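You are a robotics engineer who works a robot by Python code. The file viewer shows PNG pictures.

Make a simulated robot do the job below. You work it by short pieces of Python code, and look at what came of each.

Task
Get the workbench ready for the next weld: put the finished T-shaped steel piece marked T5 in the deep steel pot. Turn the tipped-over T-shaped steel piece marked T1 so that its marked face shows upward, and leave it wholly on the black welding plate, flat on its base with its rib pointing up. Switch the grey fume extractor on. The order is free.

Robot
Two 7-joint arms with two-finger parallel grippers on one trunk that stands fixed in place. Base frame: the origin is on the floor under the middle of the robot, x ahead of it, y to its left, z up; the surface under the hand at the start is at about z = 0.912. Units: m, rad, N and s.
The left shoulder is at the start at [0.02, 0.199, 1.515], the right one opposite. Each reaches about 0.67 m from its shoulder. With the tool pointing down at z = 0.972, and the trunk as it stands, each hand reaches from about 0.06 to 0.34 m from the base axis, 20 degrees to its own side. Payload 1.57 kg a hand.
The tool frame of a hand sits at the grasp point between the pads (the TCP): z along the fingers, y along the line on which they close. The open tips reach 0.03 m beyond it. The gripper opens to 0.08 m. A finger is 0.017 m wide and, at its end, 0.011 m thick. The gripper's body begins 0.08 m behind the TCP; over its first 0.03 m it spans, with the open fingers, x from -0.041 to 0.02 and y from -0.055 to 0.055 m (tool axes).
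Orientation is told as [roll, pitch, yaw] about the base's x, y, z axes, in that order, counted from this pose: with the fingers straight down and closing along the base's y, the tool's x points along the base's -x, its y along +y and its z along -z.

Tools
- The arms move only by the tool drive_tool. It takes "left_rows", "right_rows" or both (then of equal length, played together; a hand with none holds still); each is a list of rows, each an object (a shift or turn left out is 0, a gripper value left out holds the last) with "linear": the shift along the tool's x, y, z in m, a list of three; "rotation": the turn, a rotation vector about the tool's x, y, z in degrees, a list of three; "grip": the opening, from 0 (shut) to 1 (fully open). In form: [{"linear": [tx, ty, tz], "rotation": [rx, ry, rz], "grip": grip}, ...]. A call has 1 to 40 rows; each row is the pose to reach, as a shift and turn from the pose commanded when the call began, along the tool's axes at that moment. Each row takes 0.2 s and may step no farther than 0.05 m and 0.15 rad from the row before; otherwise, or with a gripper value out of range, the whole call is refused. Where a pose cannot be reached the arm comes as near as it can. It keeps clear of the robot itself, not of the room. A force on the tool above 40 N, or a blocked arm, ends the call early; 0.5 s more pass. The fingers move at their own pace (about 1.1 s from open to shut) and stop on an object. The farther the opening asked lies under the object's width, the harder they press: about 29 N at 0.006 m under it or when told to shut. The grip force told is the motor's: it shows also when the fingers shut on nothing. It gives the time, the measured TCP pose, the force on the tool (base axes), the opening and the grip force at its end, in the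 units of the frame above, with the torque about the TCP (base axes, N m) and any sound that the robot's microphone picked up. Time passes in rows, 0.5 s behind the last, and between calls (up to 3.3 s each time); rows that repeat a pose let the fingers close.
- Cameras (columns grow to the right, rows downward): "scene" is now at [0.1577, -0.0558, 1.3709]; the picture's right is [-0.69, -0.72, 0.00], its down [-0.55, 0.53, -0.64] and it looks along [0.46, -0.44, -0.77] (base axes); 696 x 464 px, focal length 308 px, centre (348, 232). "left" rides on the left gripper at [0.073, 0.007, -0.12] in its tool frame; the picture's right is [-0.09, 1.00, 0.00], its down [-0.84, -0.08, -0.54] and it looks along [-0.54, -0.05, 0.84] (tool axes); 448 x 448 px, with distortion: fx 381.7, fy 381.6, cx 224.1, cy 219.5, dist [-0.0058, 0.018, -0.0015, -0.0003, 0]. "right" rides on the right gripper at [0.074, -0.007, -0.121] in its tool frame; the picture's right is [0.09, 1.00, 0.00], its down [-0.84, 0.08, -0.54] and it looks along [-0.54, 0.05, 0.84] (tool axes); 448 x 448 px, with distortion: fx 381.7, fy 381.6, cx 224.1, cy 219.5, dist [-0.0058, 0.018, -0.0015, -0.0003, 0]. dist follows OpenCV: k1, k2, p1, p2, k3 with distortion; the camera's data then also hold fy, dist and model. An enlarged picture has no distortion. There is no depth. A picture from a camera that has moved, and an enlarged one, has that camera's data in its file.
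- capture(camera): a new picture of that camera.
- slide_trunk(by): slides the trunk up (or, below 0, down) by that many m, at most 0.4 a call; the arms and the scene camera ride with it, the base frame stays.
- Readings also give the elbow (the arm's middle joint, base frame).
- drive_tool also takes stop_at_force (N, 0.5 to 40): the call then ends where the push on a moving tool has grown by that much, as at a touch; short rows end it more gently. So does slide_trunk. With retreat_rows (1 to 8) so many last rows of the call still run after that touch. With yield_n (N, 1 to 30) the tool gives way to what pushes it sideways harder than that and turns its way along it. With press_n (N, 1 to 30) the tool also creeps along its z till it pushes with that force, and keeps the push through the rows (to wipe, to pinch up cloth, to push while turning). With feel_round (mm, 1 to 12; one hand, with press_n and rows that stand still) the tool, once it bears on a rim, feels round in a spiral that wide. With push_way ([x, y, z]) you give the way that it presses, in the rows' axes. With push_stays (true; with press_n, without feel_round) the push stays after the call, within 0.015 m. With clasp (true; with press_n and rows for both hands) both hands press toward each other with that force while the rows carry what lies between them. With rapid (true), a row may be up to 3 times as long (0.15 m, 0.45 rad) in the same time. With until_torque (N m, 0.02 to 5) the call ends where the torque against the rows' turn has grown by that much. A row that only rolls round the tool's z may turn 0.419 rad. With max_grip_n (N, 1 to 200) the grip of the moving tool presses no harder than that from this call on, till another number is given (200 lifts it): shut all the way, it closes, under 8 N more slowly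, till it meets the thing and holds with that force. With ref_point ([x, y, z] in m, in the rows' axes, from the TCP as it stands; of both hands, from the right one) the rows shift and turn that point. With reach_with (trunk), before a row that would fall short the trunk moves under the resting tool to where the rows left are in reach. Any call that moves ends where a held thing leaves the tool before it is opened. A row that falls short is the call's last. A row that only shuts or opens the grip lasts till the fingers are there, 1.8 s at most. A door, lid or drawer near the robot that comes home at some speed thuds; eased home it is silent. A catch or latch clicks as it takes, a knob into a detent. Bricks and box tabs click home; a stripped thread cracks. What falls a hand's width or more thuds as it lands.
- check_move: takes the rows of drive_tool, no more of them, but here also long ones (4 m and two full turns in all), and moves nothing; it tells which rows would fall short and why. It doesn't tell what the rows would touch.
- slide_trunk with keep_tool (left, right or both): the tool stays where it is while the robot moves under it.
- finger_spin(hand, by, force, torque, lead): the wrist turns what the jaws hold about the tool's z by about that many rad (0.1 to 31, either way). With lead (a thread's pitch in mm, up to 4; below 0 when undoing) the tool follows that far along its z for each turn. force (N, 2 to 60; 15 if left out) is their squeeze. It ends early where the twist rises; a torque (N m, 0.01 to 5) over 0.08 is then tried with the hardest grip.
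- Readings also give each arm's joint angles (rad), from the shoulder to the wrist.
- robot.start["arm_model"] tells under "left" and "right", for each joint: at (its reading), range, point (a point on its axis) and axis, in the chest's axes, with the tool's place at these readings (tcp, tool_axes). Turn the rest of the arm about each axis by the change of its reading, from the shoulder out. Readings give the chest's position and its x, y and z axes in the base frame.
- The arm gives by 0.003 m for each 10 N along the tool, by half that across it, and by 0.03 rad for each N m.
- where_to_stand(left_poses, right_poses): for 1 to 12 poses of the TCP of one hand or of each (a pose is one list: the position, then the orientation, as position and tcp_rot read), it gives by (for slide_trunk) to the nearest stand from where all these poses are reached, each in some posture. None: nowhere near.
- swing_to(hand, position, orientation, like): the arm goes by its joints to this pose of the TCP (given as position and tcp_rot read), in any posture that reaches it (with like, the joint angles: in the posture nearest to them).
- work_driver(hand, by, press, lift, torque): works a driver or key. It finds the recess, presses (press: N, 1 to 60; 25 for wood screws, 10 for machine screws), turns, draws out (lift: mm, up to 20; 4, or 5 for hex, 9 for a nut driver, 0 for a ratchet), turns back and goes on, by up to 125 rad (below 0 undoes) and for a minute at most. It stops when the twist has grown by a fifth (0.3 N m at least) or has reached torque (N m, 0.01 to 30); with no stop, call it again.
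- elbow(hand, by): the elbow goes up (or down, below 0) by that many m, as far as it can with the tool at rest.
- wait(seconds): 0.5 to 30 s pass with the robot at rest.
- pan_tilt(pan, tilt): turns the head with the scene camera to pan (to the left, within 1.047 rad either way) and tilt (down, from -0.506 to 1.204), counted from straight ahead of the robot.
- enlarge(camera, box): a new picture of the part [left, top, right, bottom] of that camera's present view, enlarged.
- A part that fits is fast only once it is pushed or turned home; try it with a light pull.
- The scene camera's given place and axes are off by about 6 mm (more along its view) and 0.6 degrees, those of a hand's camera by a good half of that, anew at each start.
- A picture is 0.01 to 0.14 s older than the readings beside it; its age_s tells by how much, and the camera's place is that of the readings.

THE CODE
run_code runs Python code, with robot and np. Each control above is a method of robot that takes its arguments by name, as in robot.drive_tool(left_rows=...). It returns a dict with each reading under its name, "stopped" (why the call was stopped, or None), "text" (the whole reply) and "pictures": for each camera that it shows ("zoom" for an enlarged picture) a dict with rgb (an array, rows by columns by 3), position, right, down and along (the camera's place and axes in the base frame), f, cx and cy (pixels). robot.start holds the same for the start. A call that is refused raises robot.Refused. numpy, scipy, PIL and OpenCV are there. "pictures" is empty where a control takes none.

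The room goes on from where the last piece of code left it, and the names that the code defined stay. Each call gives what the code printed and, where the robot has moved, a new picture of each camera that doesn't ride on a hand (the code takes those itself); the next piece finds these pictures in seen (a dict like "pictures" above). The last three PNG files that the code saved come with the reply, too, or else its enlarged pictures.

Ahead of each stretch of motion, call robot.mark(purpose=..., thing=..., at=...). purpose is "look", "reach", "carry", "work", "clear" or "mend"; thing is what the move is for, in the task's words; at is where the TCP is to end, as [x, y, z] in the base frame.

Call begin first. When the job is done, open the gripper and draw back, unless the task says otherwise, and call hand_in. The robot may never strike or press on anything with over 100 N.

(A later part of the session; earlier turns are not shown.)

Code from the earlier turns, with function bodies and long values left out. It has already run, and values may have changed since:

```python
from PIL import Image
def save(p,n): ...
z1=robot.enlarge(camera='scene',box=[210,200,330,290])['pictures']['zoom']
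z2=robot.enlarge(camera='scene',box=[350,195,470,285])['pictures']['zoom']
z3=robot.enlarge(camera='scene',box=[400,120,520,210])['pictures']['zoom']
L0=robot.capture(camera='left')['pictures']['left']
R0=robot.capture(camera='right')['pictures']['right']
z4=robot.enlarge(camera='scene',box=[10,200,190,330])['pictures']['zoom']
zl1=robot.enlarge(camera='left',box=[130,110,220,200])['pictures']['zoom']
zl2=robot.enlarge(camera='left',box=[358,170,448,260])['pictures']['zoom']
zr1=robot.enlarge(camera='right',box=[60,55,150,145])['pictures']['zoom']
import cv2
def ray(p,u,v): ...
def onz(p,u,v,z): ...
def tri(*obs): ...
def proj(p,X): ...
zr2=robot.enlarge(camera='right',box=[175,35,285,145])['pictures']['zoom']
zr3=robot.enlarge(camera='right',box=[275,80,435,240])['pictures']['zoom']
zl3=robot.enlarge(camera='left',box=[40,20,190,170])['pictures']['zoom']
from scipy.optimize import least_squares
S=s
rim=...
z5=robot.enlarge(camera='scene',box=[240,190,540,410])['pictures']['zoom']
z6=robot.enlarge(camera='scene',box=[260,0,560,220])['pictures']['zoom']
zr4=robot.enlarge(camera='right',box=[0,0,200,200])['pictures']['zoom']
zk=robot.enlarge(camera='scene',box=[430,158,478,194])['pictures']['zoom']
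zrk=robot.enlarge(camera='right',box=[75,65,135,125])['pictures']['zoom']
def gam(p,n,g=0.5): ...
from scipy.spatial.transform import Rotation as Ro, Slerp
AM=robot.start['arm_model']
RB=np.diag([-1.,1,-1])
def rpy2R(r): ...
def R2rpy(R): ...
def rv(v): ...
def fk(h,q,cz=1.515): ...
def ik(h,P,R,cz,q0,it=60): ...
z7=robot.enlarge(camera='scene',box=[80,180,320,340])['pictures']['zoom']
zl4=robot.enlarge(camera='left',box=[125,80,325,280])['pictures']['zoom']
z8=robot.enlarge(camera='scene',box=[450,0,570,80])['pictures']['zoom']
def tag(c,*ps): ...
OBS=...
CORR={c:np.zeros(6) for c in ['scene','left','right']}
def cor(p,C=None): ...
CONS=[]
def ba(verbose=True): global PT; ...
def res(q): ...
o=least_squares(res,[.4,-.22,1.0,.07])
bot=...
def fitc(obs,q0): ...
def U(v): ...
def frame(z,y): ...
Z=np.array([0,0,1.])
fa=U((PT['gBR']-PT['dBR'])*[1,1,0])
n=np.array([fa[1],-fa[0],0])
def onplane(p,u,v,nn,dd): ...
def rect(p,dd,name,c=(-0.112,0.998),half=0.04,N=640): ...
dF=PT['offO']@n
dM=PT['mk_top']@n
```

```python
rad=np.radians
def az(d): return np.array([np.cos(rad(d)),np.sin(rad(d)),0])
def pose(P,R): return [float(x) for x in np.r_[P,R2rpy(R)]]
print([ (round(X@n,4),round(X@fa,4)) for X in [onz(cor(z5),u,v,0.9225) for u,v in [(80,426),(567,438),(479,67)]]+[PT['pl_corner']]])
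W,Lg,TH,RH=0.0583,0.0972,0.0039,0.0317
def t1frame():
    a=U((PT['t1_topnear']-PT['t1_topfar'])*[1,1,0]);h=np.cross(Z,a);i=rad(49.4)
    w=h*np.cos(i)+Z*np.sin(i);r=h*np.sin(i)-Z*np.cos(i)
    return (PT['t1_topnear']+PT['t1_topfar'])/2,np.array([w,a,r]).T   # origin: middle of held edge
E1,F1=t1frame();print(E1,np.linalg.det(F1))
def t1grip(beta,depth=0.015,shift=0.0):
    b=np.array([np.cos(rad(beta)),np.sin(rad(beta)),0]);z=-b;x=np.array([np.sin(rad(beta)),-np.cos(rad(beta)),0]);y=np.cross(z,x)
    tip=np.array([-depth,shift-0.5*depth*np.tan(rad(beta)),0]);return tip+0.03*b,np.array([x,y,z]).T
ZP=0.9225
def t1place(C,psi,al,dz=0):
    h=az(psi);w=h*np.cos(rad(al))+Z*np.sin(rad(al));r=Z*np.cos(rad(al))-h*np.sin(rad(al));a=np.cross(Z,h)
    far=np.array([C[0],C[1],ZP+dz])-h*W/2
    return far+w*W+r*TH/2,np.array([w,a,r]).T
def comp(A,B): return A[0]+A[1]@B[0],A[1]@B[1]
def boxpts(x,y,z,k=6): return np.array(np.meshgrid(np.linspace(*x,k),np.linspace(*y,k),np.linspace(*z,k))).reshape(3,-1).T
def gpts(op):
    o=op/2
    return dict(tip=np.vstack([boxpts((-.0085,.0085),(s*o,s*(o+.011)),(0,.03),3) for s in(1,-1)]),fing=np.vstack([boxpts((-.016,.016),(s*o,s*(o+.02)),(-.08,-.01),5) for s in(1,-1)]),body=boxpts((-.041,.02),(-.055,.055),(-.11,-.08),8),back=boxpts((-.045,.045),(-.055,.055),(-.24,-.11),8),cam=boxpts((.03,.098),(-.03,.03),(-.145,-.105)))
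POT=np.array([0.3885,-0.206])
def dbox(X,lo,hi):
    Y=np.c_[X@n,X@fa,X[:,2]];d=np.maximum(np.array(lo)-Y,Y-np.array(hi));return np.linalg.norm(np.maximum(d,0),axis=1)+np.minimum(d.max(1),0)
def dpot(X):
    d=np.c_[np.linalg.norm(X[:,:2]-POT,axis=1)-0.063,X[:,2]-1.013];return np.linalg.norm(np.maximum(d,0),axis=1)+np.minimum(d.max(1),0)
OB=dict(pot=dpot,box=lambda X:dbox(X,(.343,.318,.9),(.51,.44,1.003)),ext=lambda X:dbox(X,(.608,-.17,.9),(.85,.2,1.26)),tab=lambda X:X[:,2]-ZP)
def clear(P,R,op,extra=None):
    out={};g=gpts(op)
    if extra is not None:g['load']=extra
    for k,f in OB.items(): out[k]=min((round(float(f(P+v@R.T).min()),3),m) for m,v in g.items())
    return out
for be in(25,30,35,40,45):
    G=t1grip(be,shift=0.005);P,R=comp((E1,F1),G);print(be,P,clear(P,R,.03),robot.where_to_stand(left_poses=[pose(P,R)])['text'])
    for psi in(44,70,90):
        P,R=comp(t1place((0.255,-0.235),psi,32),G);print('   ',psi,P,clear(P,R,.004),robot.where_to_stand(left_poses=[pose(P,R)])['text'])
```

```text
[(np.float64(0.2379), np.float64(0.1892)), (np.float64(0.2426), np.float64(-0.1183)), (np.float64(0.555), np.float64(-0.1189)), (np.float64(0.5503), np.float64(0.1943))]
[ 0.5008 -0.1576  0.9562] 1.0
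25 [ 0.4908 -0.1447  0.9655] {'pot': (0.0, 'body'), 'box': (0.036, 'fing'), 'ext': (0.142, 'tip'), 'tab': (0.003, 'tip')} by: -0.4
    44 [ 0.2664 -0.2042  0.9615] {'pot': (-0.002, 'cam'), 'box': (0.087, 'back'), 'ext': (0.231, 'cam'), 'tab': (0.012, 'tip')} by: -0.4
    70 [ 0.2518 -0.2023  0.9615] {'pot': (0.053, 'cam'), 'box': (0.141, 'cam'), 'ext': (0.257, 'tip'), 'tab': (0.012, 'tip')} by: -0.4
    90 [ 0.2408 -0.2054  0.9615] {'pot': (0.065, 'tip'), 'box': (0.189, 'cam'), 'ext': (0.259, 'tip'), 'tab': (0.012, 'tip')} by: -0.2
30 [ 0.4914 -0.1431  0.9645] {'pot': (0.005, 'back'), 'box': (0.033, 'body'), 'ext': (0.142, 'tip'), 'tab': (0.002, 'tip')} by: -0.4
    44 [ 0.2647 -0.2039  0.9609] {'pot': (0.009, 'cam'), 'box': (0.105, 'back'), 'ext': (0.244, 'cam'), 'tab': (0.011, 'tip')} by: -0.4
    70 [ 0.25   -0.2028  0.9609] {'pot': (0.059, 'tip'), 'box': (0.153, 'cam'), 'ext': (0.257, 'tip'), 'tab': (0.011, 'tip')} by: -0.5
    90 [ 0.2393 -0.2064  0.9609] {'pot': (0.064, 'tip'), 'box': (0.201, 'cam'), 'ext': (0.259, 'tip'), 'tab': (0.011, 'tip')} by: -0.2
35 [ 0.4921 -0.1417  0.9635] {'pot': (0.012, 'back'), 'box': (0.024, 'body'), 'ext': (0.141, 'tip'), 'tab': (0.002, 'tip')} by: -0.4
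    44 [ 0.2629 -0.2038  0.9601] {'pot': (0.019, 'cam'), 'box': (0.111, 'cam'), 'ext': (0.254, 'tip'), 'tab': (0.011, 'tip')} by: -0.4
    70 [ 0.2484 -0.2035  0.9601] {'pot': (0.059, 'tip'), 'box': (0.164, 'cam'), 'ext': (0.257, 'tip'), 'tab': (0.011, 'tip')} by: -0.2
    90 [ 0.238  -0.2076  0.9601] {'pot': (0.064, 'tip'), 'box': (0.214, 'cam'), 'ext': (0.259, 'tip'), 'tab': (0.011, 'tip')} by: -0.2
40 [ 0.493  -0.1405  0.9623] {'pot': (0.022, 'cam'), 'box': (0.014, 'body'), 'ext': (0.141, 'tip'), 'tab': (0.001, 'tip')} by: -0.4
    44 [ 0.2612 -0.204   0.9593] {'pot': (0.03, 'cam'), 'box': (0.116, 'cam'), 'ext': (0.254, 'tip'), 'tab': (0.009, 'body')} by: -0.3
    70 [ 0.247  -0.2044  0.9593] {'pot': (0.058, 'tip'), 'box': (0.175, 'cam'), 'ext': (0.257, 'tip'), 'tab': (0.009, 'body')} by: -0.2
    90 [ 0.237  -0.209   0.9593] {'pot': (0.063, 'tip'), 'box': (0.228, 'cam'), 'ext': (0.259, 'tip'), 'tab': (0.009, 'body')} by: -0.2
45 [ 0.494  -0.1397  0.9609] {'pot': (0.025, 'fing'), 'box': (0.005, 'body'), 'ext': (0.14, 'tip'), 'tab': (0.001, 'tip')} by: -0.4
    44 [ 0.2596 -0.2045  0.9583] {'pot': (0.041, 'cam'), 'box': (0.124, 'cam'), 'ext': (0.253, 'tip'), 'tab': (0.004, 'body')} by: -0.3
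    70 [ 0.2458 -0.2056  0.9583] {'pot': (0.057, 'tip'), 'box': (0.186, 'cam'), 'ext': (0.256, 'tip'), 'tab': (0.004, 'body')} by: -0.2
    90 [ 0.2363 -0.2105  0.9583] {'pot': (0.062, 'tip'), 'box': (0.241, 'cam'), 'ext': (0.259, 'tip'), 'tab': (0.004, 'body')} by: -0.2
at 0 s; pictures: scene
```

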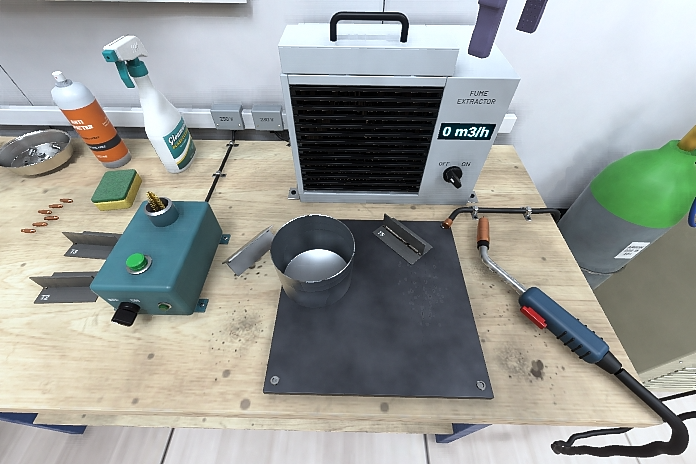

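```python
rng=np.random.default_rng(0)
def sols(h,P,R,cz,N=25):
    rg=np.array(AM[h]['range']);out=[]
    for i in range(N):
        q,e=ik(h,P,R,cz,rng.uniform(rg[:,0],rg[:,1]))
        if e<5e-4: out.append((float(np.minimum(q-rg[:,0],rg[:,1]-q).min()),q))
    return sorted(out,key=lambda t:-t[0])
G=t1grip(35,shift=0.005);P,R=comp((E1,F1),G)
print('wrist',P-0.21*R[:,2])
for h in('left','right'):
    print(h,robot.where_to_stand(**{h+'_poses':[pose(P,R)]})['text'])
    for cz in(1.35,1.3,1.26,1.215,1.15):
        ss=sols(h,P,R,cz)
        for m,q in ss[:3]: print(cz,round(m,2),q.round(2),fk(h,q,cz)[2][3].round(3))
import time; t=time.time()
```

```text
wrist [ 0.3637 -0.039   1.0941]
left by: -0.4
1.26 0.18 [ 1.06 -0.22 -1.42  0.71 -2.53  0.52 -0.42] [0.221 0.121 1.153]
1.26 0.17 [ 1.04 -0.23 -1.35  0.71 -2.57  0.54 -0.47] [0.218 0.12  1.149]
1.26 0.13 [ 0.92 -0.27 -1.02  0.71 -2.73  0.6  -0.69] [0.206 0.113 1.134]
1.215 0.26 [ 1.27 -0.14 -1.65  0.93 -2.39  0.6  -0.19] [0.243 0.141 1.145]
1.215 0.26 [ 1.18 -0.14 -1.46  0.93 -2.48  0.67 -0.32] [0.237 0.14  1.128]
1.215 0.26 [ 1.29 -0.14 -1.68  0.92 -2.38  0.59 -0.17] [0.243 0.14  1.147]
1.15 0.26 [ 1.67 -0.14 -2.02  1.08 -2.05  0.52  0.05] [0.253 0.142 1.162]
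1.15 0.15 [ 0.99 -0.25 -0.82  1.08  0.38 -1.04  2.42] [0.22  0.122 1.04 ]
1.15 0.15 [ 1.03 -0.22 -0.9   1.08 -2.72  1.02 -0.67] [0.224 0.127 1.045]
right by: -0.2
1.35 0.3 [ 0.97 -0.1  -1.7   0.54  0.26 -1.15 -0.22] [ 0.212 -0.149  1.213]
1.35 0.3 [ 0.87 -0.1  -1.34  0.55 -0.06 -1.16 -0.34] [ 0.203 -0.149  1.202]
1.35 0.21 [ 0.72 -0.19 -0.69  0.55  2.5   1.1   2.61] [ 0.187 -0.136  1.189]
1.3 0.47 [ 1.15  0.07 -1.82  0.97  0.44 -1.37 -0.16] [ 0.237 -0.191  1.196]
1.3 0.36 [ 1.32 -0.01 -2.2   0.97  0.76 -1.26  0.01] [ 0.248 -0.176  1.226]
1.3 0.22 [ 1.38 -0.06 -2.35  0.97  0.88 -1.2   0.06] [ 0.25  -0.167  1.236]
1.26 0.39 [ 0.71 -0.01 -0.8   1.16 -0.4  -1.51 -0.79] [ 0.19  -0.178  1.091]
1.26 0.28 [ 1.51  0.01 -2.29  1.16  0.9  -1.29  0.06] [ 0.258 -0.182  1.227]
1.26 0.27 [ 0.61 -0.13 -0.55  1.16  2.51  1.43  2.21] [ 0.174 -0.154  1.08 ]
1.215 0.54 [ 1.52  0.14 -2.03  1.3   0.78 -1.47 -0.07] [ 0.259 -0.21   1.191]
1.215 0.07 [ 1.37  0.2  -1.78  1.3  -2.56  1.58  2.94] [ 0.254 -0.22   1.161]
1.215 0.05 [ 1.19  0.21 -1.5   1.3  -2.81  1.66  2.76] [ 0.243 -0.223  1.127]
1.15 0.36 [ 1.56  0.23 -1.79  1.42  0.74 -1.65 -0.23] [ 0.259 -0.229  1.142]
1.15 0.17 [ 1.47  0.25 -1.66  1.42 -2.51  1.71  2.83] [ 0.257 -0.232  1.124]
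1.15 0.15 [ 0.96  0.09 -0.89  1.42 -0.14 -1.86 -0.87] [ 0.226 -0.2    1.026]
at 0 s; pictures: scene
```

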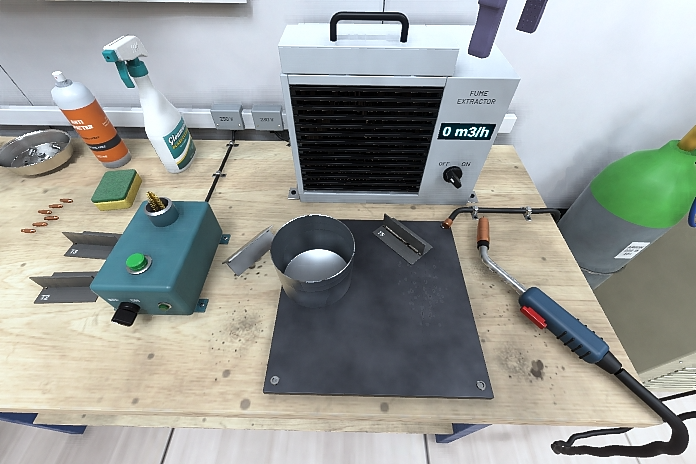

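```python
from scipy.interpolate import PchipInterpolator
from scipy.ndimage import gaussian_filter1d
def path(keys,v=0.03,w=0.11,blend=0.9,ease=2.0):
    # polyline through keys with rounded corners, eased at both ends; returns one pose per row
    Ps=np.array([k[0] for k in keys]);Rs=Ro.from_matrix([k[1] for k in keys])
    d=np.maximum(np.linalg.norm(np.diff(Ps,axis=0),axis=1)/v,(Rs[1:]*Rs[:-1].inv()).magnitude()/w);d=np.maximum(d,1e-3)
    s=np.r_[0,np.cumsum(d)];N=600;ss=np.linspace(0,s[-1],N)
    P=np.array([np.interp(ss,s,Ps[:,i]) for i in range(3)]).T;Q=Slerp(s,Rs)(ss).as_quat()
    for i in range(1,N):
        if Q[i]@Q[i-1]<0:Q[i]*=-1
    X=np.c_[P,Q];sg=min(blend/s[-1]*N,N/5)
    if len(keys)>2 and blend>0:
        Xp=np.vstack([2*X[0]-X[:0:-1],X,2*X[-1]-X[-2::-1]]);X=gaussian_filter1d(Xp,sg,axis=0)[N-1:2*N-1]
    m=max(2,int(np.ceil(s[-1]+ease)));tt=np.arange(m)+.5;vel=np.minimum(1,np.minimum(tt,m-tt)/max(ease,.5));u=np.cumsum(vel)/vel.sum()*s[-1]
    Y=np.array([np.interp(u,ss,X[:,i]) for i in range(7)]).T
    return [(y[:3],Ro.from_quat(y[3:]).as_matrix()) for y in Y]
def rows(base,ps,grips=None):
    out=[]
    for i,(P,R) in enumerate(ps):
        r=dict(linear=[float(x) for x in base[1].T@(P-base[0])],rotation=[float(x) for x in np.degrees(Ro.from_matrix(base[1].T@R).as_rotvec())])
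        if grips is not None:
            g=grips if np.isscalar(grips) else grips[i]
            if g is not None:r['grip']=float(g)
        out.append(r)
    return out
ST=dict(robot.start)
def cur(h='right'): return np.array(ST[h+'_position']),rpy2R(ST[h+'_tcp_rot'])
def upd(r,h='right'):
    ST.update({k:v for k,v in r.items() if k!='pictures'});print(r['text']);return r
def sim(ps,q,cz,h='right',op=.03,load=None,every=3):
    rg=np.array(AM[h]['range'])
    for i,(P,R) in enumerate(ps):
        q,e=ik(h,P,R,cz,q)
        if i%every==0 or i==len(ps)-1: print(i,P.round(3),round(e,4),q.round(2),round(float(np.minimum(q-rg[:,0],rg[:,1]-q).min()),2),clear(P,R,op,load))
    return q
# T5 frame: origin middle of the base's underside, x along the length (away from the robot), z up
def t5frame():
    c=np.mean([PT[k] for k in('t5_a','t5_b','t5_c','t5_d')],0)-Z*TH;x=U((PT['t5_a']+PT['t5_d']+PT['t5_rf']-PT['t5_b']-PT['t5_c']-PT['t5_rn'])*[1,1,0]);return c,np.array([x,np.cross(Z,x),Z]).T
def inv(A): return -A[1].T@A[0],A[1].T
T5=t5frame();tl=rad(28)
zt=np.array([np.sin(tl),0,-np.cos(tl)]);G5=(np.array([0,0,TH+RH-0.008])-zt*0.020,frame(zt,np.array([0,1.,0])))
g5=comp(T5,G5);print('g5',g5,'tip',g5[0]+.03*g5[1][:,2])
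PIECE=np.vstack([boxpts((-Lg/2,Lg/2),(-W/2,W/2),(0,TH),2),boxpts((-Lg/2,Lg/2),(-TH/2,TH/2),(TH,TH+RH),2)])
def potr(z): return 0.0555+(z-0.926)*(0.0612-0.0555)/0.086
for th in(25,30,35,40):
    Rp=rv([0,rad(th),0]);X=PIECE@Rp.T;z0=0.926-X[:,2].min()
    best=max((float((potr(X[:,2]+z0)-np.hypot(X[:,0]+dx,X[:,1])).min()),dx) for dx in np.arange(-.02,.02,.0005));print(th,best,z0,'top',z0+X[:,2].max())
def inpot(th,dx,yaw,dz=0):
    Rp=rv([0,0,rad(yaw)])@rv([0,rad(th),0]);X=PIECE@Rp.T
    return np.r_[POT,0.926-X[:,2].min()+dz]+az(yaw)*dx,Rp
def knob(phi,gam=28,back=0):
    u=Z*np.cos(rad(phi))-fa*np.sin(rad(phi));z=n*np.cos(rad(gam))-u*np.sin(rad(gam));R=frame(z,np.cross(u,n))
    return KC-z*(0.023+back),R
KC=0.587*n-0.108*fa+Z*1.0
G1=t1grip(35,shift=0.005);g1=comp((E1,F1),G1)
for psi in(150,170,190):
    p1=comp(t1place((0.265,-0.27),psi,30),G1)
    ks=[g5,comp(inpot(35,-.005,0,.11),G5),comp(inpot(35,-.005,0),G5),g1,p1,knob(-45),knob(0),knob(45)]
    print(psi,p1[0]-.21*p1[1][:,2],robot.where_to_stand(right_poses=[pose(*k) for k in ks])['text'],[ (round(m,2),q.round(2)) for m,q in sols('right',*p1,1.315)[:2]])
```

```text
g5 (array([ 0.3302, -0.3713,  0.9675]), array([[-0.8825,  0.0332,  0.4692],
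       [ 0.0293,  0.9994, -0.0156],
       [-0.4695,  0.    , -0.8829]])) tip [ 0.3442 -0.3718  0.941 ]
25 (0.0020248306121923992, np.float64(-0.003999999999999986)) 0.946539247520598 top 0.9993430522597008
30 (0.002914176840342328, np.float64(-0.0054999999999999875)) 0.9503 top 1.005430504374726
35 (0.004050152776781599, np.float64(-0.006999999999999989)) 0.9538758148066608 top 1.0109134423900097
40 (0.00541067324950207, np.float64(-0.00849999999999999)) 0.9572394778307658 top 1.0157501378365672
150 [ 0.0425 -0.3002  1.0441] by: -0.2 [(0.5, array([-0.35,  1.28, -1.07,  2.02,  1.75,  0.97,  1.07])), (0.5, array([-0.07,  1.31, -1.39,  2.02, -1.36, -1.05, -2.05]))]
170 [ 0.0662 -0.3745  1.0441] by: -0.2 [(0.71, array([ 0.37,  1.42, -1.79,  1.81, -1.83, -0.88, -1.6 ])), (0.71, array([-0.31,  1.41, -1.04,  1.81, -1.94, -0.77, -1.55]))]
190 [ 0.1139 -0.4362  1.0441] by: -0.2 [(0.68, array([-0.36,  1.35, -0.72,  1.5 ,  0.32,  0.8 ,  2.32])), (0.65, array([-0.43,  1.33, -0.63,  1.5 ,  0.27,  0.79,  2.36]))]
at 0 s; pictures: scene
```

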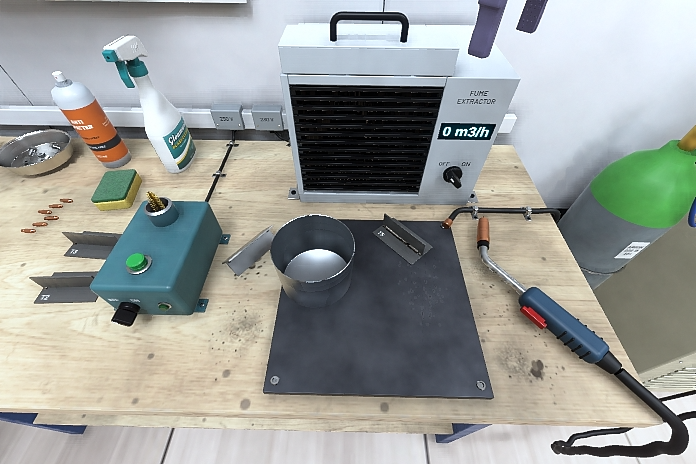

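```python
robot.mark(purpose='reach',thing='T-shaped steel piece marked T5',at=[float(x) for x in g5[0]])
r=upd(robot.slide_trunk(by=-0.2))
def cap(c,name=None):
    p=robot.capture(camera=c)['pictures'][c];p['cam']=c
    if name:save(p,name)
    return p
def enl(c,box,name=None):
    p=robot.enlarge(camera=c,box=[int(b) for b in box])['pictures']['zoom'];p['cam']=c
    if name:save(p,name)
    return p
def look(c,X,name=None,m=10):
    p=cap(c);uv=np.array([proj(cor(p),x) for x in X]);H,Wd=p['rgb'].shape[:2]
    lo=np.clip(uv.min(0)-m,0,[Wd-30,H-30]);hi=np.clip(uv.max(0)+m,30,[Wd,H]);return enl(c,[*lo,*hi],name)
R1=cap('right','r.png')
zr5=look('right',T5[0]+PIECE@T5[1].T,'zr5.png')
zl5=look('left',[PT[k] for k in PT if k.startswith('t1')]+[PT['box_t1'],PT['box_t2'],PT['pl_corner'],PT['pl_screw']],'zl5.png')
for k in PT:
    if k.startswith('t5'):print(k,proj(cor(zr5),PT[k]))
    if k[:2] in('t1','bo','pl'):print(k,proj(cor(zl5),PT[k]))
```

```text
time: 3.2
left_position: [0.3465, -0.0508, 1.2033]
left_tcp_rot: [-0.001, 0.0, 0.001]
left_contact_force: [-0.4, 0.4, 0.3]
left_moment: [0.02, 0.04, 0.01]
left_gripper_width: 0.08
left_grip_force: 0.1
left_joint angles: [1.573, -0.199, -1.07, 1.068, 1.314, -2.007, 1.211]
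left_elbow: [0.2511, 0.1275, 1.3271]
right_position: [0.2861, -0.3801, 1.0963]
right_tcp_rot: [-0.002, 0.0, 0.0]
right_contact_force: [0.6, 0.5, 0.4]
right_moment: [-0.01, 0.04, 0.01]
right_gripper_width: 0.0802
right_grip_force: 0.1
right_joint angles: [0.513, 1.351, -0.393, 1.833, 1.415, -1.745, 0.344]
right_elbow: [0.0694, -0.4281, 1.2731]
trunk travel left (down, up): [-0.69, 0.55]
chest position: [-0.0001, 0.0011, 1.3141]
chest axes: [[1.0, 0.0, 0.0], [0.0, 1.0, 0.0], [0.0, 0.0, 1.0]]
head pan, tilt: [-0.768, 0.88]
t1_topfar [115.6468 251.7905]
t1_topnear [307.3406 211.6599]
t1_botnear [335.1937 230.3774]
t1_ribnear [311.3161 158.5334]
t5_a [287.8326 372.5214]
t5_b [349.3608  61.0322]
t5_c [127.8583  33.3084]
t5_d [100.5905 353.2071]
t5_rf [193.571  420.4343]
t5_rn [242.1821  83.4193]
pl_corner [ 40.3287 247.4025]
pl_screw [ 24.9844 218.9086]
box_s1 [286.7406 306.0526]
box_s2 [450.2982 135.5679]
box_t1 [265.8497 308.8282]
box_t2 [424.9575 140.5208]
at 3 s; pictures: scene, r.png, zr5.png, zl5.png
```

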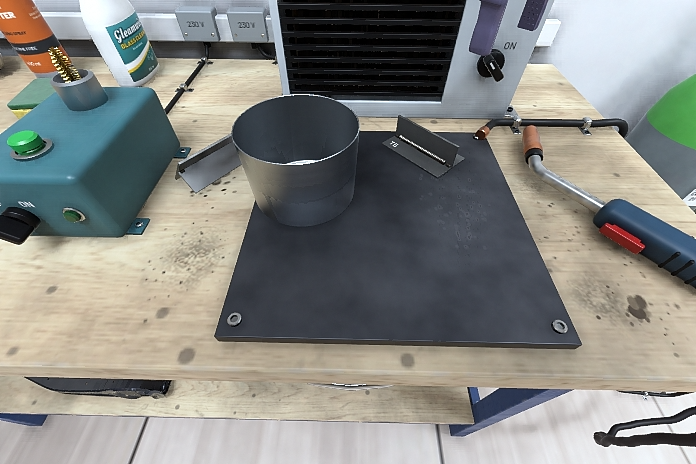

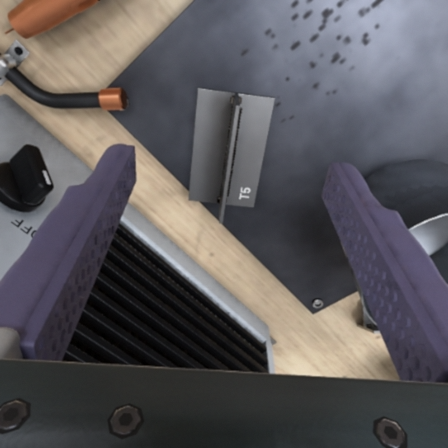

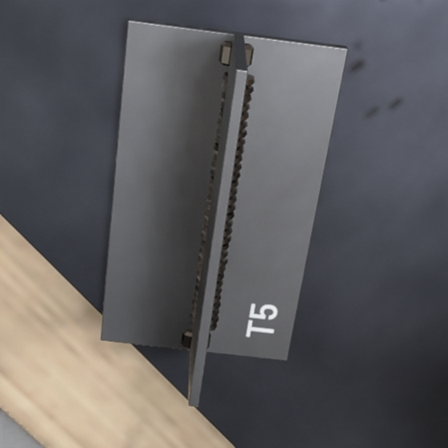

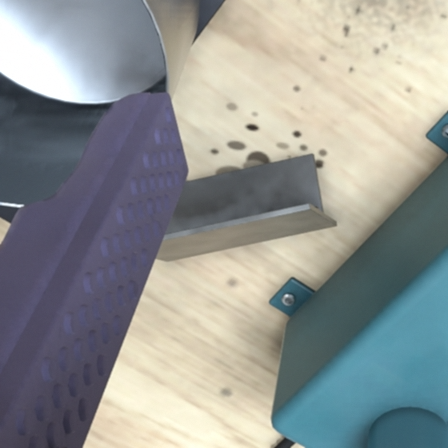

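```python
s5=look('scene',list(T5[0]+PIECE@T5[1].T),'s5.png')
s1=look('scene',[PT[k] for k in PT if k[:2] in('t1','bo')],'s1.png')
sk=look('scene',[PT[k] for k in('mk_top','onO','gBR','foot')],'sk.png',m=15)
for k in PT:
    if k.startswith('t5'):print(k,proj(cor(s5),PT[k]))
    if k[:2] in('t1','bo'):print(k,proj(cor(s1),PT[k]))
    if k[:2] in('mk','on','gB','fo'):print(k,proj(cor(sk),PT[k]))
```

```text
t1_topfar [564.1256  39.8406]
t1_topnear [298.7409 184.944 ]
t1_botnear [284.1899 244.9734]
t1_ribnear [366.6552 303.9966]
t5_a [123.3196 215.5337]
t5_b [429.156  401.0893]
t5_c [578.0049 297.5125]
t5_d [272.9796 133.0884]
t5_rf [217.5325  59.6299]
t5_rn [545.7872 231.8247]
mk_top [425.9821 163.2695]
mk_bot [443.7499 193.4845]
onO [508.5219  78.0163]
gBR [176.0129 369.4169]
foot [523.9283 392.1081]
box_s1 [315.1838 134.2588]
box_s2 [135.7576 427.0311]
box_t1 [346.5835 119.9388]
box_t2 [179.7782 401.5749]
at 3 s; pictures: s5.png, s1.png, sk.png
```

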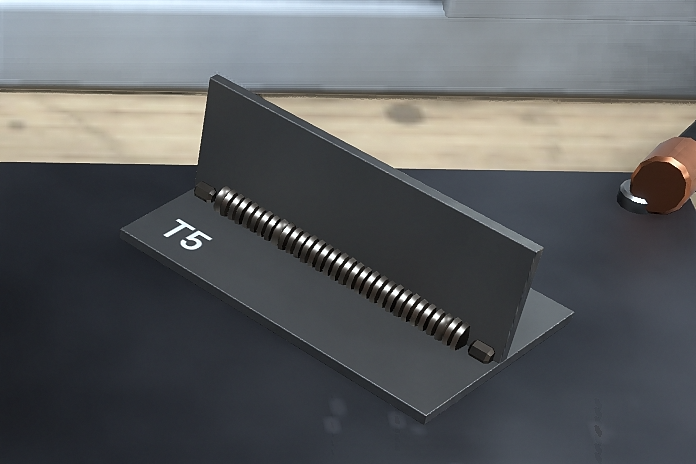

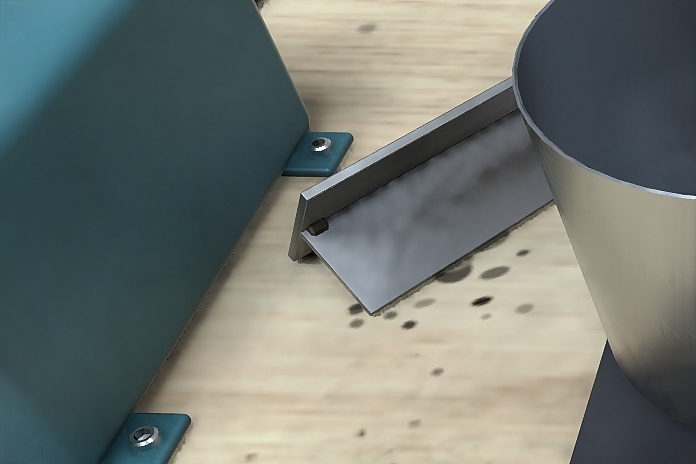

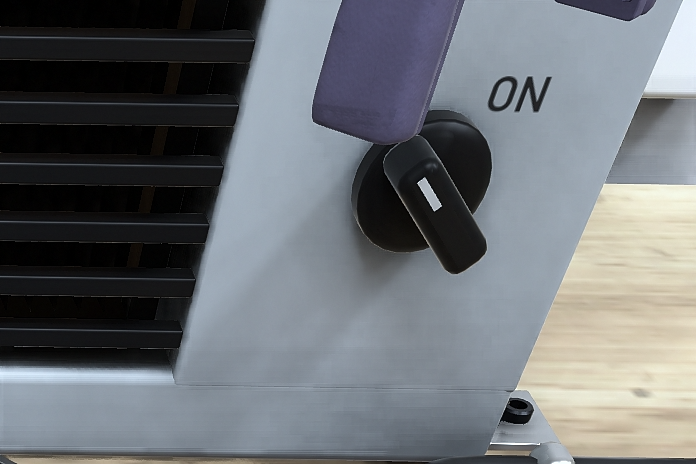

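```python
def add(p,**kw):
    for k,(u,v) in kw.items(): OBS.setdefault(k,[]).append((p,u,v))
add(zr5,t5_a=(287,360),t5_b=(348,48),t5_c=(128.5,21),t5_d=(101,340),t5_rf=(193.5,406),t5_rn=(241.5,70.5))
add(zl5,t1_topnear=(309,206),t1_botnear=(337,225),t1_ribnear=(313,154),box_s1=(288.5,300),box_t1=(269,302),box_t2=(426,135))
add(s5,t5_a=(120.5,230),t5_b=(426,416),t5_c=(574,312),t5_rf=(214,76),t5_rn=(541,250))
add(s1,t1_topnear=(303.5,196),t1_botnear=(288,255),t1_ribnear=(371,314),box_s1=(320.5,144),box_s2=(145,436),box_t1=(353,132),box_t2=(191,414))
add(sk,mk_top=(421,180),mk_bot=(438,209),onO=(503,94),gBR=(173,384),foot=(518,406))
SHOT={}
def skey(p): return (p['cam'],)+tuple(np.round(p['position'],4))
def cor(p,C=None,SH=None):
    c=(C or CORR)[p['cam']]+(SH or SHOT).get(skey(p),np.zeros(6));M=np.array([p['right'],p['down'],p['along']]).T
    M2=M@rv(c[:3]);q=dict(p);q['position']=p['position']+M@c[3:];q['right'],q['down'],q['along']=M2.T;return q
def ba(show=''):
    global PT
    names=[k for k in OBS if len(OBS[k])>1];X0=np.array([tri(*[(cor(p),u,v) for p,u,v in OBS[k]])[0] for k in names])
    shots=sorted({skey(p) for k in names for p,_,_ in OBS[k]});ns=6*len(shots)
    def f(x):
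        C={'scene':x[:6],'left':x[6:12],'right':x[12:18]};sh=x[18:18+ns].reshape(-1,6);SH=dict(zip(shots,sh));P=dict(zip(names,x[18+ns:].reshape(-1,3)));r=[];cc={}
        for k in names:
            for p,u,v in OBS[k]:
                if id(p) not in cc: cc[id(p)]=cor(p,C,SH)
                r+=list((proj(cc[id(p)],P[k])-[u,v])/1.3)
        r+=list(x[:3]/0.009)+list(x[3:6]/np.array([.005,.005,.008]))+list((sh/np.array([.0015]*3+[.0008]*3)).ravel())
        for k in(6,12): r+=list(x[k:k+3]/0.005)+list(x[k+3:k+6]/np.array([.003,.003,.004]))
        for c in CONS: r+=list(np.atleast_1d(c(P,C)))
        return np.array(r)
    o=least_squares(f,np.r_[CORR['scene'],CORR['left'],CORR['right'],np.zeros(ns),X0.ravel()],x_scale=0.003,loss='soft_l1',f_scale=2,max_nfev=25)
    CORR.update(scene=o.x[:6],left=o.x[6:12],right=o.x[12:18]);SHOT.update(zip(shots,o.x[18:18+ns].reshape(-1,6)));PT=dict(zip(names,o.x[18+ns:].reshape(-1,3)))
    sd=np.sqrt(np.diag(np.linalg.pinv(o.jac.T@o.jac)))[18+ns:].reshape(-1,3)
    print(CORR,'cost',o.cost)
    for k,s_ in zip(names,sd):
        if k.startswith(show): print(k,PT[k],s_,[round(float(np.linalg.norm(proj(cor(p),PT[k])-[u,v])),1) for p,u,v in OBS[k]])
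ba()
rim.append((s1,[(513,70),(528,25),(530,122),(590,168),(690,194)]))
bot.append((zl5,[(10,78),(90,103),(150,89),(165,60),(150,10)]))
print(fitc(rim,[.39,-.2,1.01,.06]));print(fitc(bot,[.39,-.2,.93,.06]))
```

```text
{'scene': array([-0.0026,  0.0006, -0.0068, -0.0006,  0.0013, -0.0117]), 'left': array([-0.0001, -0.0006, -0.0002,  0.0004,  0.0007, -0.0034]), 'right': array([-0.0039, -0.    ,  0.0026, -0.0015,  0.0016, -0.0014])} cost 13.834274984484011
t1_topfar [ 0.5104 -0.2048  0.9516] [0.0029 0.0026 0.0029] [0.2, 0.2]
t1_topnear [ 0.496  -0.1074  0.9516] [0.0029 0.0025 0.0029] [0.6, 0.4, 0.5, 0.4]
t1_botnear [ 0.5346 -0.1012  0.909 ] [0.0031 0.0026 0.003 ] [0.4, 1.0, 0.2, 0.9]
t1_ribnear [ 0.4908 -0.1082  0.9076] [0.003  0.0026 0.003 ] [0.2, 0.2, 0.6, 0.3]
t5_a [ 0.3904 -0.3459  0.9197] [0.0028 0.0026 0.003 ] [0.4, 0.7, 0.2, 0.9]
t5_b [ 0.2914 -0.3427  0.9198] [0.0027 0.0025 0.0029] [1.2, 0.3, 0.7, 0.3]
t5_c [ 0.2895 -0.402   0.9198] [0.0027 0.0026 0.003 ] [0.4, 0.5, 0.1, 0.2]
t5_d [ 0.3885 -0.4053  0.9194] [0.0029 0.0027 0.003 ] [0.9, 0.4, 0.2]
t5_rf [ 0.3894 -0.3758  0.9517] [0.0028 0.0026 0.0029] [0.6, 0.2, 0.2, 0.7]
t5_rn [ 0.2904 -0.3726  0.9518] [0.0027 0.0025 0.0029] [1.0, 0.3, 0.7, 0.8]
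pl_corner [ 0.5265 -0.2594  0.9162] [0.0032 0.0027 0.0033] [0.2, 0.7, 0.3]
pl_screw [ 0.506  -0.26    0.9199] [0.0031 0.0027 0.0036] [0.0, 0.0]
mk_top [ 0.3347 -0.4883  1.0051] [0.0028 0.0027 0.0029] [0.8, 1.0, 0.4]
mk_bot [ 0.3293 -0.4934  0.9977] [0.0028 0.0027 0.0029] [0.5, 0.8, 0.6]
offO [ 0.3679 -0.4983  1.015 ] [0.0028 0.0027 0.003 ] [0.1, 0.0]
onO [ 0.337  -0.5286  1.0156] [0.0028 0.0028 0.003 ] [0.4, 0.2, 0.5]
dBR [ 0.3159 -0.5495  1.0683] [0.0028 0.0028 0.003 ] [0.4, 0.6]
dTR [ 0.3158 -0.5495  1.0998] [0.0028 0.0028 0.0029] [0.2, 0.4]
gBR [ 0.3875 -0.4801  0.9307] [0.0029 0.0029 0.0031] [0.7, 1.4, 0.3]
foot [ 0.3176 -0.5886  0.9104] [0.003  0.0032 0.0035] [0.6, 0.6, 0.3]
box_s1 [ 0.5804 -0.1348  0.9122] [0.0034 0.0027 0.003 ] [0.5, 0.5, 0.2, 0.3]
box_s2 [ 0.4818 -0.0365  0.9122] [0.0031 0.0027 0.003 ] [1.0, 0.4, 0.6]
green [ 0.5414 -0.0029  1.0122] [0.0038 0.0027 0.004 ] [0.0, 0.1]
box_t1 [ 0.5828 -0.1472  0.9099] [0.0034 0.0027 0.003 ] [0.9, 0.5, 1.2, 0.7]
box_t2 [ 0.4843 -0.0494  0.9099] [0.003  0.0026 0.003 ] [1.1, 0.5, 0.3, 0.7]
(array([ 0.3895, -0.2055,  1.0076,  0.0628]), array([-0.0005, -0.0005, -0.0003, -0.0002, -0.0002,  0.0005,  0.0002,
       -0.0002,  0.001 ,  0.0004, -0.0002, -0.0007, -0.0008, -0.0004,
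        0.0006,  0.0008,  0.0004,  0.0008, -0.    , -0.0003, -0.0003,
        0.0002,  0.0004,  0.0006, -0.0001,  0.0004, -0.0004, -0.0004,
       -0.0002,  0.0005,  0.0006, -0.0017, -0.0014,  0.0014,  0.0003,
        0.0005,  0.0001, -0.0002, -0.0007]))
(array([ 0.39  , -0.2059,  0.9303,  0.0527]), array([ 0.0008,  0.0024, -0.0012, -0.0007,  0.0005,  0.0036,  0.005 ,
        0.0018,  0.0008, -0.0026, -0.0035,  0.0005,  0.0019,  0.0001,
       -0.0001,  0.0021,  0.0007, -0.0024, -0.0001,  0.0036, -0.0001,
       -0.0129]))
at 3 s; pictures: none, as the robot has not moved
```

```python
bot[-1]=(zl5,[(10,78),(90,103),(150,89)]);print(fitc(bot,[.39,-.2,.93,.06]))
Pc,Rc=cur()
tips={(sx,sy):Pc+Rc@np.array([sx*.0085,sy*.0401,.03]) for sx in(1,-1) for sy in(1,-1)}
fa1=enl('right',[85,130,165,210],'f1.png');fa2=enl('right',[300,145,380,225],'f2.png');fs=enl('scene',[450,0,570,80],'f3.png')
for k,X in tips.items(): print(k,proj(cor(fa1 if k[1]<0 else fa2),X),proj(cor(fs),X))
```

```text
(array([ 0.3898, -0.2049,  0.9216,  0.0568]), array([ 0.    ,  0.0003, -0.001 , -0.0005, -0.0008,  0.0004,  0.0004,
       -0.0009,  0.0009, -0.0002, -0.0005,  0.0021, -0.0007, -0.0003,
        0.0006, -0.    , -0.0001, -0.0004, -0.0002,  0.001 ]))
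(1, 1) [135.2668  90.2306] [213.9904 337.1798]
(1, -1) [286.5125  85.4398] [458.0964 205.1342]
(-1, 1) [ 86.551  282.3524] [116.7805 304.4846]
(-1, -1) [293.9007 287.4567] [365.7489 179.3559]
at 3 s; pictures: f1.png, f2.png, f3.png
```

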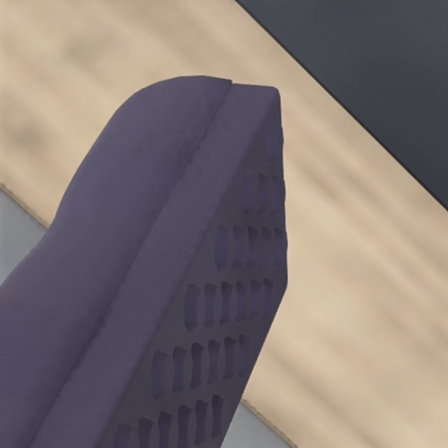

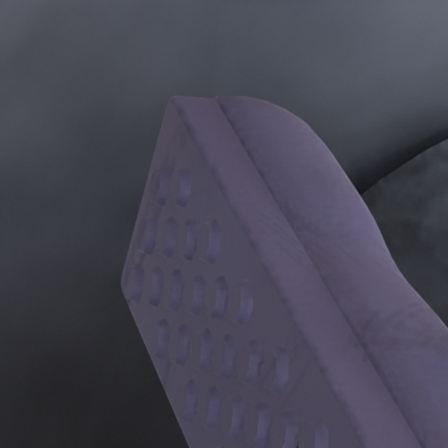

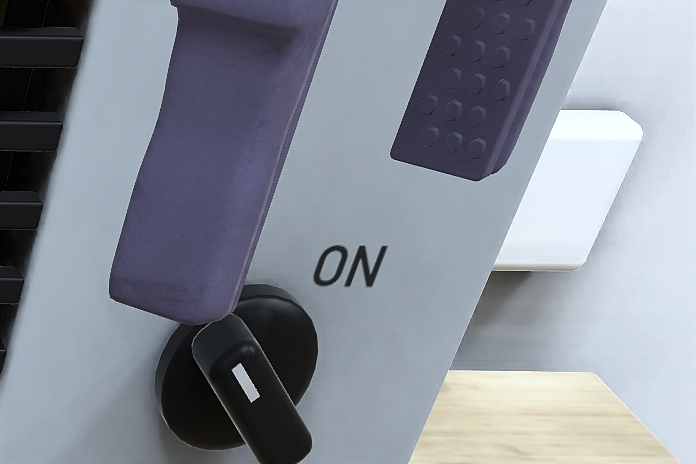

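```python
add(fa1,f_pm=(278,88),f_mm=(288,286));add(fa2,f_pp=(170,97),f_mp=(121,286));add(fa2,f_mp=(121,286));add(fs,f_pm=(478,181),f_mm=(390,157),f_pp=(232,312))
del OBS['f_mp']
Pf,Rf=cur()
def fcon(P,C):
    a,b,c=[Rf.T@(P[k]-Pf) for k in('f_pm','f_mm','f_pp')]
    return [(a[0]+b[0])/2/.0007,(a[1]+c[1])/2/.0007,(a[0]-c[0])/.0004,(a[1]-b[1])/.0003,(a[2]-b[2])/.0003,(a[2]-c[2])/.0004,(a[2]-.0295)/.002,(c[1]-a[1]-.0805)/.0015]
CONS.append(fcon);ba()
print([Rf.T@(PT[k]-Pf) for k in('f_pm','f_mm','f_pp')])
print(fitc(rim,[.39,-.2,1.01,.06])[0]);print(fitc(bot,[.39,-.2,.93,.06])[0])
```

```text
{'scene': array([-0.0023,  0.0011, -0.007 , -0.0019,  0.0015, -0.009 ]), 'left': array([-0.0006, -0.0005, -0.0003,  0.0003,  0.0011, -0.0012]), 'right': array([-0.005 , -0.    ,  0.0023, -0.0024,  0.0016,  0.0017])} cost 15.680161159192735
t1_topfar [ 0.5126 -0.2053  0.9493] [0.0016 0.0015 0.0022] [0.3, 0.3]
t1_topnear [ 0.4982 -0.1078  0.9493] [0.0017 0.0015 0.0022] [0.6, 0.4, 0.5, 0.4]
t1_botnear [ 0.5369 -0.1016  0.9066] [0.0019 0.0016 0.0024] [0.4, 0.9, 0.2, 0.9]
t1_ribnear [ 0.493  -0.1086  0.9052] [0.0018 0.0015 0.0024] [0.2, 0.2, 0.6, 0.4]
t5_a [ 0.3926 -0.3466  0.9172] [0.0011 0.001  0.002 ] [0.4, 0.7, 0.4, 1.0]
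t5_b [ 0.2936 -0.3434  0.9174] [0.0009 0.0009 0.002 ] [1.1, 0.3, 0.6, 0.2]
t5_c [ 0.2917 -0.4027  0.9174] [0.0009 0.0009 0.002 ] [0.4, 0.6, 0.2, 0.3]
t5_d [ 0.3908 -0.406   0.917 ] [0.0011 0.0011 0.002 ] [0.8, 0.4, 0.3]
t5_rf [ 0.3916 -0.3765  0.9494] [0.001  0.0009 0.0019] [0.5, 0.2, 0.5, 0.8]
t5_rn [ 0.2926 -0.3733  0.9495] [0.0008 0.0009 0.0019] [0.8, 0.3, 0.5, 0.7]
pl_corner [ 0.5288 -0.26    0.9138] [0.0018 0.0013 0.0025] [0.2, 0.7, 0.3]
pl_screw [ 0.5082 -0.2606  0.9175] [0.0018 0.0013 0.0029] [0.0, 0.0]
mk_top [ 0.3368 -0.489   1.0029] [0.0009 0.001  0.0018] [0.8, 0.9, 0.3]
mk_bot [ 0.3314 -0.494   0.9956] [0.0009 0.001  0.0019] [0.5, 0.8, 0.6]
offO [ 0.37   -0.499   1.0128] [0.001  0.0011 0.002 ] [0.2, 0.1]
onO [ 0.3391 -0.5292  1.0135] [0.0009 0.0011 0.0019] [0.4, 0.2, 0.4]
dBR [ 0.3179 -0.55    1.0663] [0.0009 0.0013 0.0019] [0.4, 0.6]
dTR [ 0.3179 -0.55    1.0978] [0.0009 0.0013 0.0019] [0.3, 0.5]
gBR [ 0.3896 -0.4807  0.9284] [0.0011 0.0014 0.0021] [0.7, 1.5, 0.4]
foot [ 0.3197 -0.5892  0.9083] [0.0012 0.0018 0.0023] [0.6, 0.4, 0.3]
box_s1 [ 0.5828 -0.1353  0.9097] [0.0022 0.0017 0.0025] [0.5, 0.5, 0.2, 0.3]
box_s2 [ 0.484  -0.0368  0.9098] [0.0019 0.0017 0.0025] [0.9, 0.5, 0.6]
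green [ 0.5437 -0.0032  1.0098] [0.003  0.0019 0.0036] [0.1, 0.1]
box_t1 [ 0.5852 -0.1477  0.9075] [0.0022 0.0016 0.0024] [0.8, 0.5, 1.1, 0.7]
box_t2 [ 0.4865 -0.0497  0.9074] [0.0019 0.0017 0.0024] [1.1, 0.6, 0.4, 0.7]
f_pm [ 0.2779 -0.4206  1.0683] [0.0007 0.0008 0.0017] [0.4, 0.6]
f_mm [ 0.294  -0.4205  1.0684] [0.0007 0.0008 0.0017] [0.4, 0.7]
f_pp [ 0.2779 -0.3396  1.0683] [0.0007 0.0007 0.0017] [0.1, 0.2]
[array([ 0.0082, -0.0405,  0.028 ]), array([-0.0079, -0.0403,  0.028 ]), array([0.0082, 0.0405, 0.0279])]
[ 0.3917 -0.2061  1.0052  0.0629]
[ 0.392  -0.2055  0.9191  0.0569]
at 3 s; pictures: none, as the robot has not moved
```

```python
CONS[0]=lambda P,C:[(P['t5_a'][2]-P[k][2])/0.0005 for k in('t5_b','t5_c','t5_d')]+[(P['t5_rf'][2]-P['t5_rn'][2])/.0005,(P['t1_topfar'][2]-P['t1_topnear'][2])/.0005,(P['box_s1'][2]-P['box_s2'][2])/.0005,(P['box_t1'][2]-P['box_t2'][2])/.0005,(P['t5_a'][2]-0.916)/.002]+list((P['dBR']-P['dTR'])[:2]/.0005)
ba(('t','pl','mk'))
rimfit=fitc(rim,[.39,-.2,1.01,.06])[0];botfit=fitc(bot,[.39,-.2,.93,.06])[0];print(rimfit,botfit)
POT=(rimfit[:2]*2+botfit[:2])/3;ZP=0.912
W,Lg,TH,RH=0.0595,0.0992,0.004,0.0322
PIECE=np.vstack([boxpts((-Lg/2,Lg/2),(-W/2,W/2),(0,TH),2),boxpts((-Lg/2,Lg/2),(-TH/2,TH/2),(TH,TH+RH),2)])
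bt=[tri((cor(z7),262,314),(cor(zl4),293,131))[0],tri((cor(z7),368,66),(cor(zl4),138,297))[0]];print([(b@n,b@fa,b[2]) for b in bt])
def dpot(X):
    d=np.c_[np.linalg.norm(X[:,:2]-POT,axis=1)-0.064,X[:,2]-1.005];return np.linalg.norm(np.maximum(d,0),axis=1)+np.minimum(d.max(1),0)
OB=dict(pot=dpot,box=lambda X:dbox(X,(.345,.323,.9),(.515,.45,.995)),ext=lambda X:dbox(X,(.614,-.17,.9),(.85,.2,1.26)),tab=lambda X:X[:,2]-ZP)
T5=t5frame();g5=comp(T5,G5);print(T5,g5)
pre5=(g5[0]-0.045*g5[1][:,2],g5[1])
Lpark=(np.array([0.26,0.23,1.17]),rpy2R([0,0,0.35]))
pl=path([cur('left'),Lpark],v=0.036);N=len(pl)
pr=path([cur(),pre5],w=Ro.from_matrix(pre5[1]@cur()[1].T).magnitude()/(N-2.01))
print(N,len(pr))
rr=rows(cur(),pr,np.linspace(1,0.35,N+1)[1:]);lr=rows(cur('left'),pl)
print(robot.check_move(left_rows=lr,right_rows=rr)['text'])
sim(pr,ST['right_joint angles'],1.314);sim(pl,ST['left_joint angles'],1.314,'left',.08)
```

```text
{'scene': array([-0.0023,  0.0023, -0.008 , -0.0025,  0.0026, -0.0084]), 'left': array([-0.0005, -0.0004,  0.0002,  0.0005,  0.0006, -0.0006]), 'right': array([-0.004 , -0.0005,  0.0019, -0.0023,  0.0012,  0.0024])} cost 12.185190801631002
t1_topfar [ 0.5133 -0.2054  0.9468] [0.0016 0.0014 0.002 ] [0.3, 0.3]
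t1_topnear [ 0.4988 -0.1076  0.9468] [0.0017 0.0015 0.0019] [0.6, 0.4, 0.6, 0.5]
t1_botnear [ 0.538  -0.1015  0.9035] [0.0019 0.0016 0.0022] [0.4, 0.8, 0.2, 0.8]
t1_ribnear [ 0.4937 -0.1085  0.9025] [0.0018 0.0015 0.0021] [0.2, 0.1, 0.6, 0.3]
t5_a [ 0.3926 -0.3467  0.9156] [0.001  0.001  0.0014] [0.4, 0.6, 0.4, 1.0]
t5_b [ 0.2934 -0.3435  0.9158] [0.0009 0.0009 0.0014] [1.2, 0.2, 0.6, 0.3]
t5_c [ 0.2915 -0.403   0.9159] [0.0009 0.0009 0.0014] [0.4, 0.7, 0.2, 0.5]
t5_d [ 0.3907 -0.4062  0.9154] [0.001  0.001  0.0015] [0.8, 0.4, 0.3]
t5_rf [ 0.3916 -0.3766  0.9478] [0.001  0.0009 0.0014] [0.6, 0.2, 0.4, 0.8]
t5_rn [ 0.2924 -0.3735  0.9479] [0.0008 0.0009 0.0014] [0.9, 0.3, 0.6, 0.7]
pl_corner [ 0.529  -0.26    0.9119] [0.0017 0.0013 0.0021] [0.2, 0.5, 0.3]
pl_screw [ 0.5085 -0.2606  0.9157] [0.0018 0.0013 0.0025] [0.2, 0.2]
mk_top [ 0.3367 -0.4892  1.0016] [0.0008 0.001  0.0014] [0.8, 0.9, 0.2]
mk_bot [ 0.3313 -0.4943  0.9942] [0.0009 0.001  0.0014] [0.5, 0.8, 0.7]
[ 0.3918 -0.206   1.0035  0.063 ] [ 0.392  -0.2054  0.9172  0.057 ]
[(np.float64(0.34768676312654445), np.float64(0.33260560751441276), np.float64(0.9883160858527702)), (np.float64(0.5113971214726646), np.float64(0.33176922534585157), np.float64(0.9949609109520587))]
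(array([ 0.3421, -0.3748,  0.9117]), array([[ 0.9995,  0.0322,  0.    ],
       [-0.0322,  0.9995,  0.    ],
       [-0.    , -0.    ,  1.    ]])) (array([ 0.3327, -0.3745,  0.957 ]), array([[-0.8825,  0.0322,  0.4692],
       [ 0.0284,  0.9995, -0.0151],
       [-0.4695,  0.    , -0.8829]]))
11 11
left hand would fall short: row 6, 7, 8, 9, 10, 11 (row 6: the arm would meet the robot's body; short by 0.01 m and 0.017 rad; the last pose is in reach with the trunk moved by 0.05 m; with reach_with the robot looks for a place from which the rows are in reach)
0 [ 0.287 -0.38   1.094] 0.0001 [ 0.5   1.36 -0.39  1.84  1.41 -1.72  0.35] 0.29 {'pot': (0.127, 'tip'), 'box': (0.362, 'body'), 'ext': (0.072, 'back'), 'tab': (0.151, 'tip')}
3 [ 0.295 -0.378  1.063] 0.0 [ 0.25  1.53 -0.39  1.95  1.41 -1.3   0.42] 0.57 {'pot': (0.109, 'tip'), 'box': (0.35, 'fing'), 'ext': (0.079, 'body'), 'tab': (0.12, 'tip')}
6 [ 0.303 -0.376  1.03 ] 0.0 [ 0.11  1.63 -0.52  2.01  1.25 -0.89  0.57] 0.5 {'pot': (0.097, 'tip'), 'box': (0.337, 'tip'), 'ext': (0.085, 'body'), 'tab': (0.087, 'tip')}
9 [ 0.311 -0.374  0.999] 0.0 [ 0.04  1.61 -0.64  2.02  0.91 -0.64  0.82] 0.49 {'pot': (0.088, 'fing'), 'box': (0.327, 'tip'), 'ext': (0.091, 'body'), 'tab': (0.057, 'tip')}
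10 [ 0.312 -0.374  0.997] 0.0 [ 0.03  1.6  -0.65  2.02  0.88 -0.63  0.85] 0.5 {'pot': (0.087, 'fing'), 'box': (0.327, 'tip'), 'ext': (0.092, 'body'), 'tab': (0.054, 'tip')}
0 [ 0.344 -0.043  1.202] 0.0001 [ 1.56 -0.15 -1.08  1.14  1.34 -2.01  1.24] 0.0 {'pot': (0.176, 'tip'), 'box': (0.215, 'tip'), 'ext': (0.276, 'body'), 'tab': (0.26, 'tip')}
3 [0.318 0.043 1.192] 0.0 [ 1.51  0.25 -1.13  1.67  1.55 -2.    1.52] 0.0 {'pot': (0.213, 'tip'), 'box': (0.219, 'tip'), 'ext': (0.359, 'body'), 'tab': (0.25, 'tip')}
6 [0.289 0.136 1.181] 0.0 [ 1.42  0.65 -1.05  2.04  1.66 -2.    1.6 ] 0.0 {'pot': (0.283, 'tip'), 'box': (0.252, 'tip'), 'ext': (0.455, 'back'), 'tab': (0.239, 'tip')}
9 [0.262 0.222 1.171] 0.0 [ 1.31  1.05 -0.95  2.22  1.71 -1.96  1.49] 0.04 {'pot': (0.359, 'tip'), 'box': (0.308, 'tip'), 'ext': (0.545, 'fing'), 'tab': (0.229, 'tip')}
10 [0.26 0.23 1.17] 0.0002 [ 1.3   1.09 -0.94  2.23  1.71 -1.95  1.47] 0.05 {'pot': (0.366, 'tip'), 'box': (0.314, 'tip'), 'ext': (0.553, 'fing'), 'tab': (0.228, 'tip')}
at 3 s; pictures: scene
```

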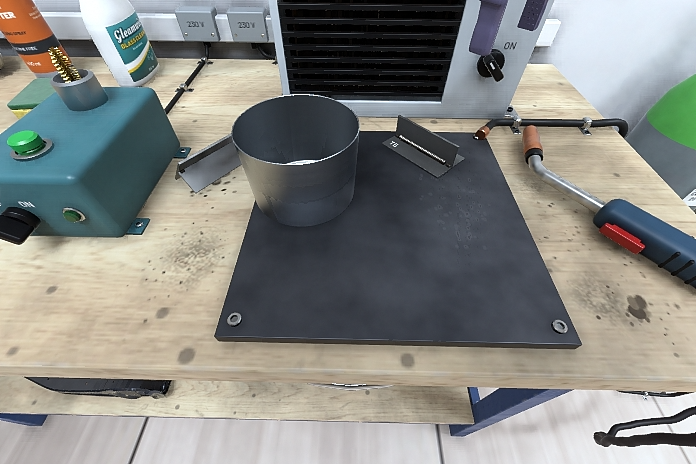

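```python
for Pk,rp in [([0.33,0.2,1.15],[0,0,0.6]),([0.34,0.2,1.15],[0,-0.3,0.6]),([0.34,0.2,1.15],[0,-0.3,0.])]:
    pl=path([cur('left'),(np.array(Pk),rpy2R(rp))],v=0.036);print(len(pl),robot.check_move(left_rows=rows(cur('left'),pl))['text'])
```

```text
10 every row is in reach
10 every row is in reach
10 every row is in reach
at 3 s; pictures: scene
```

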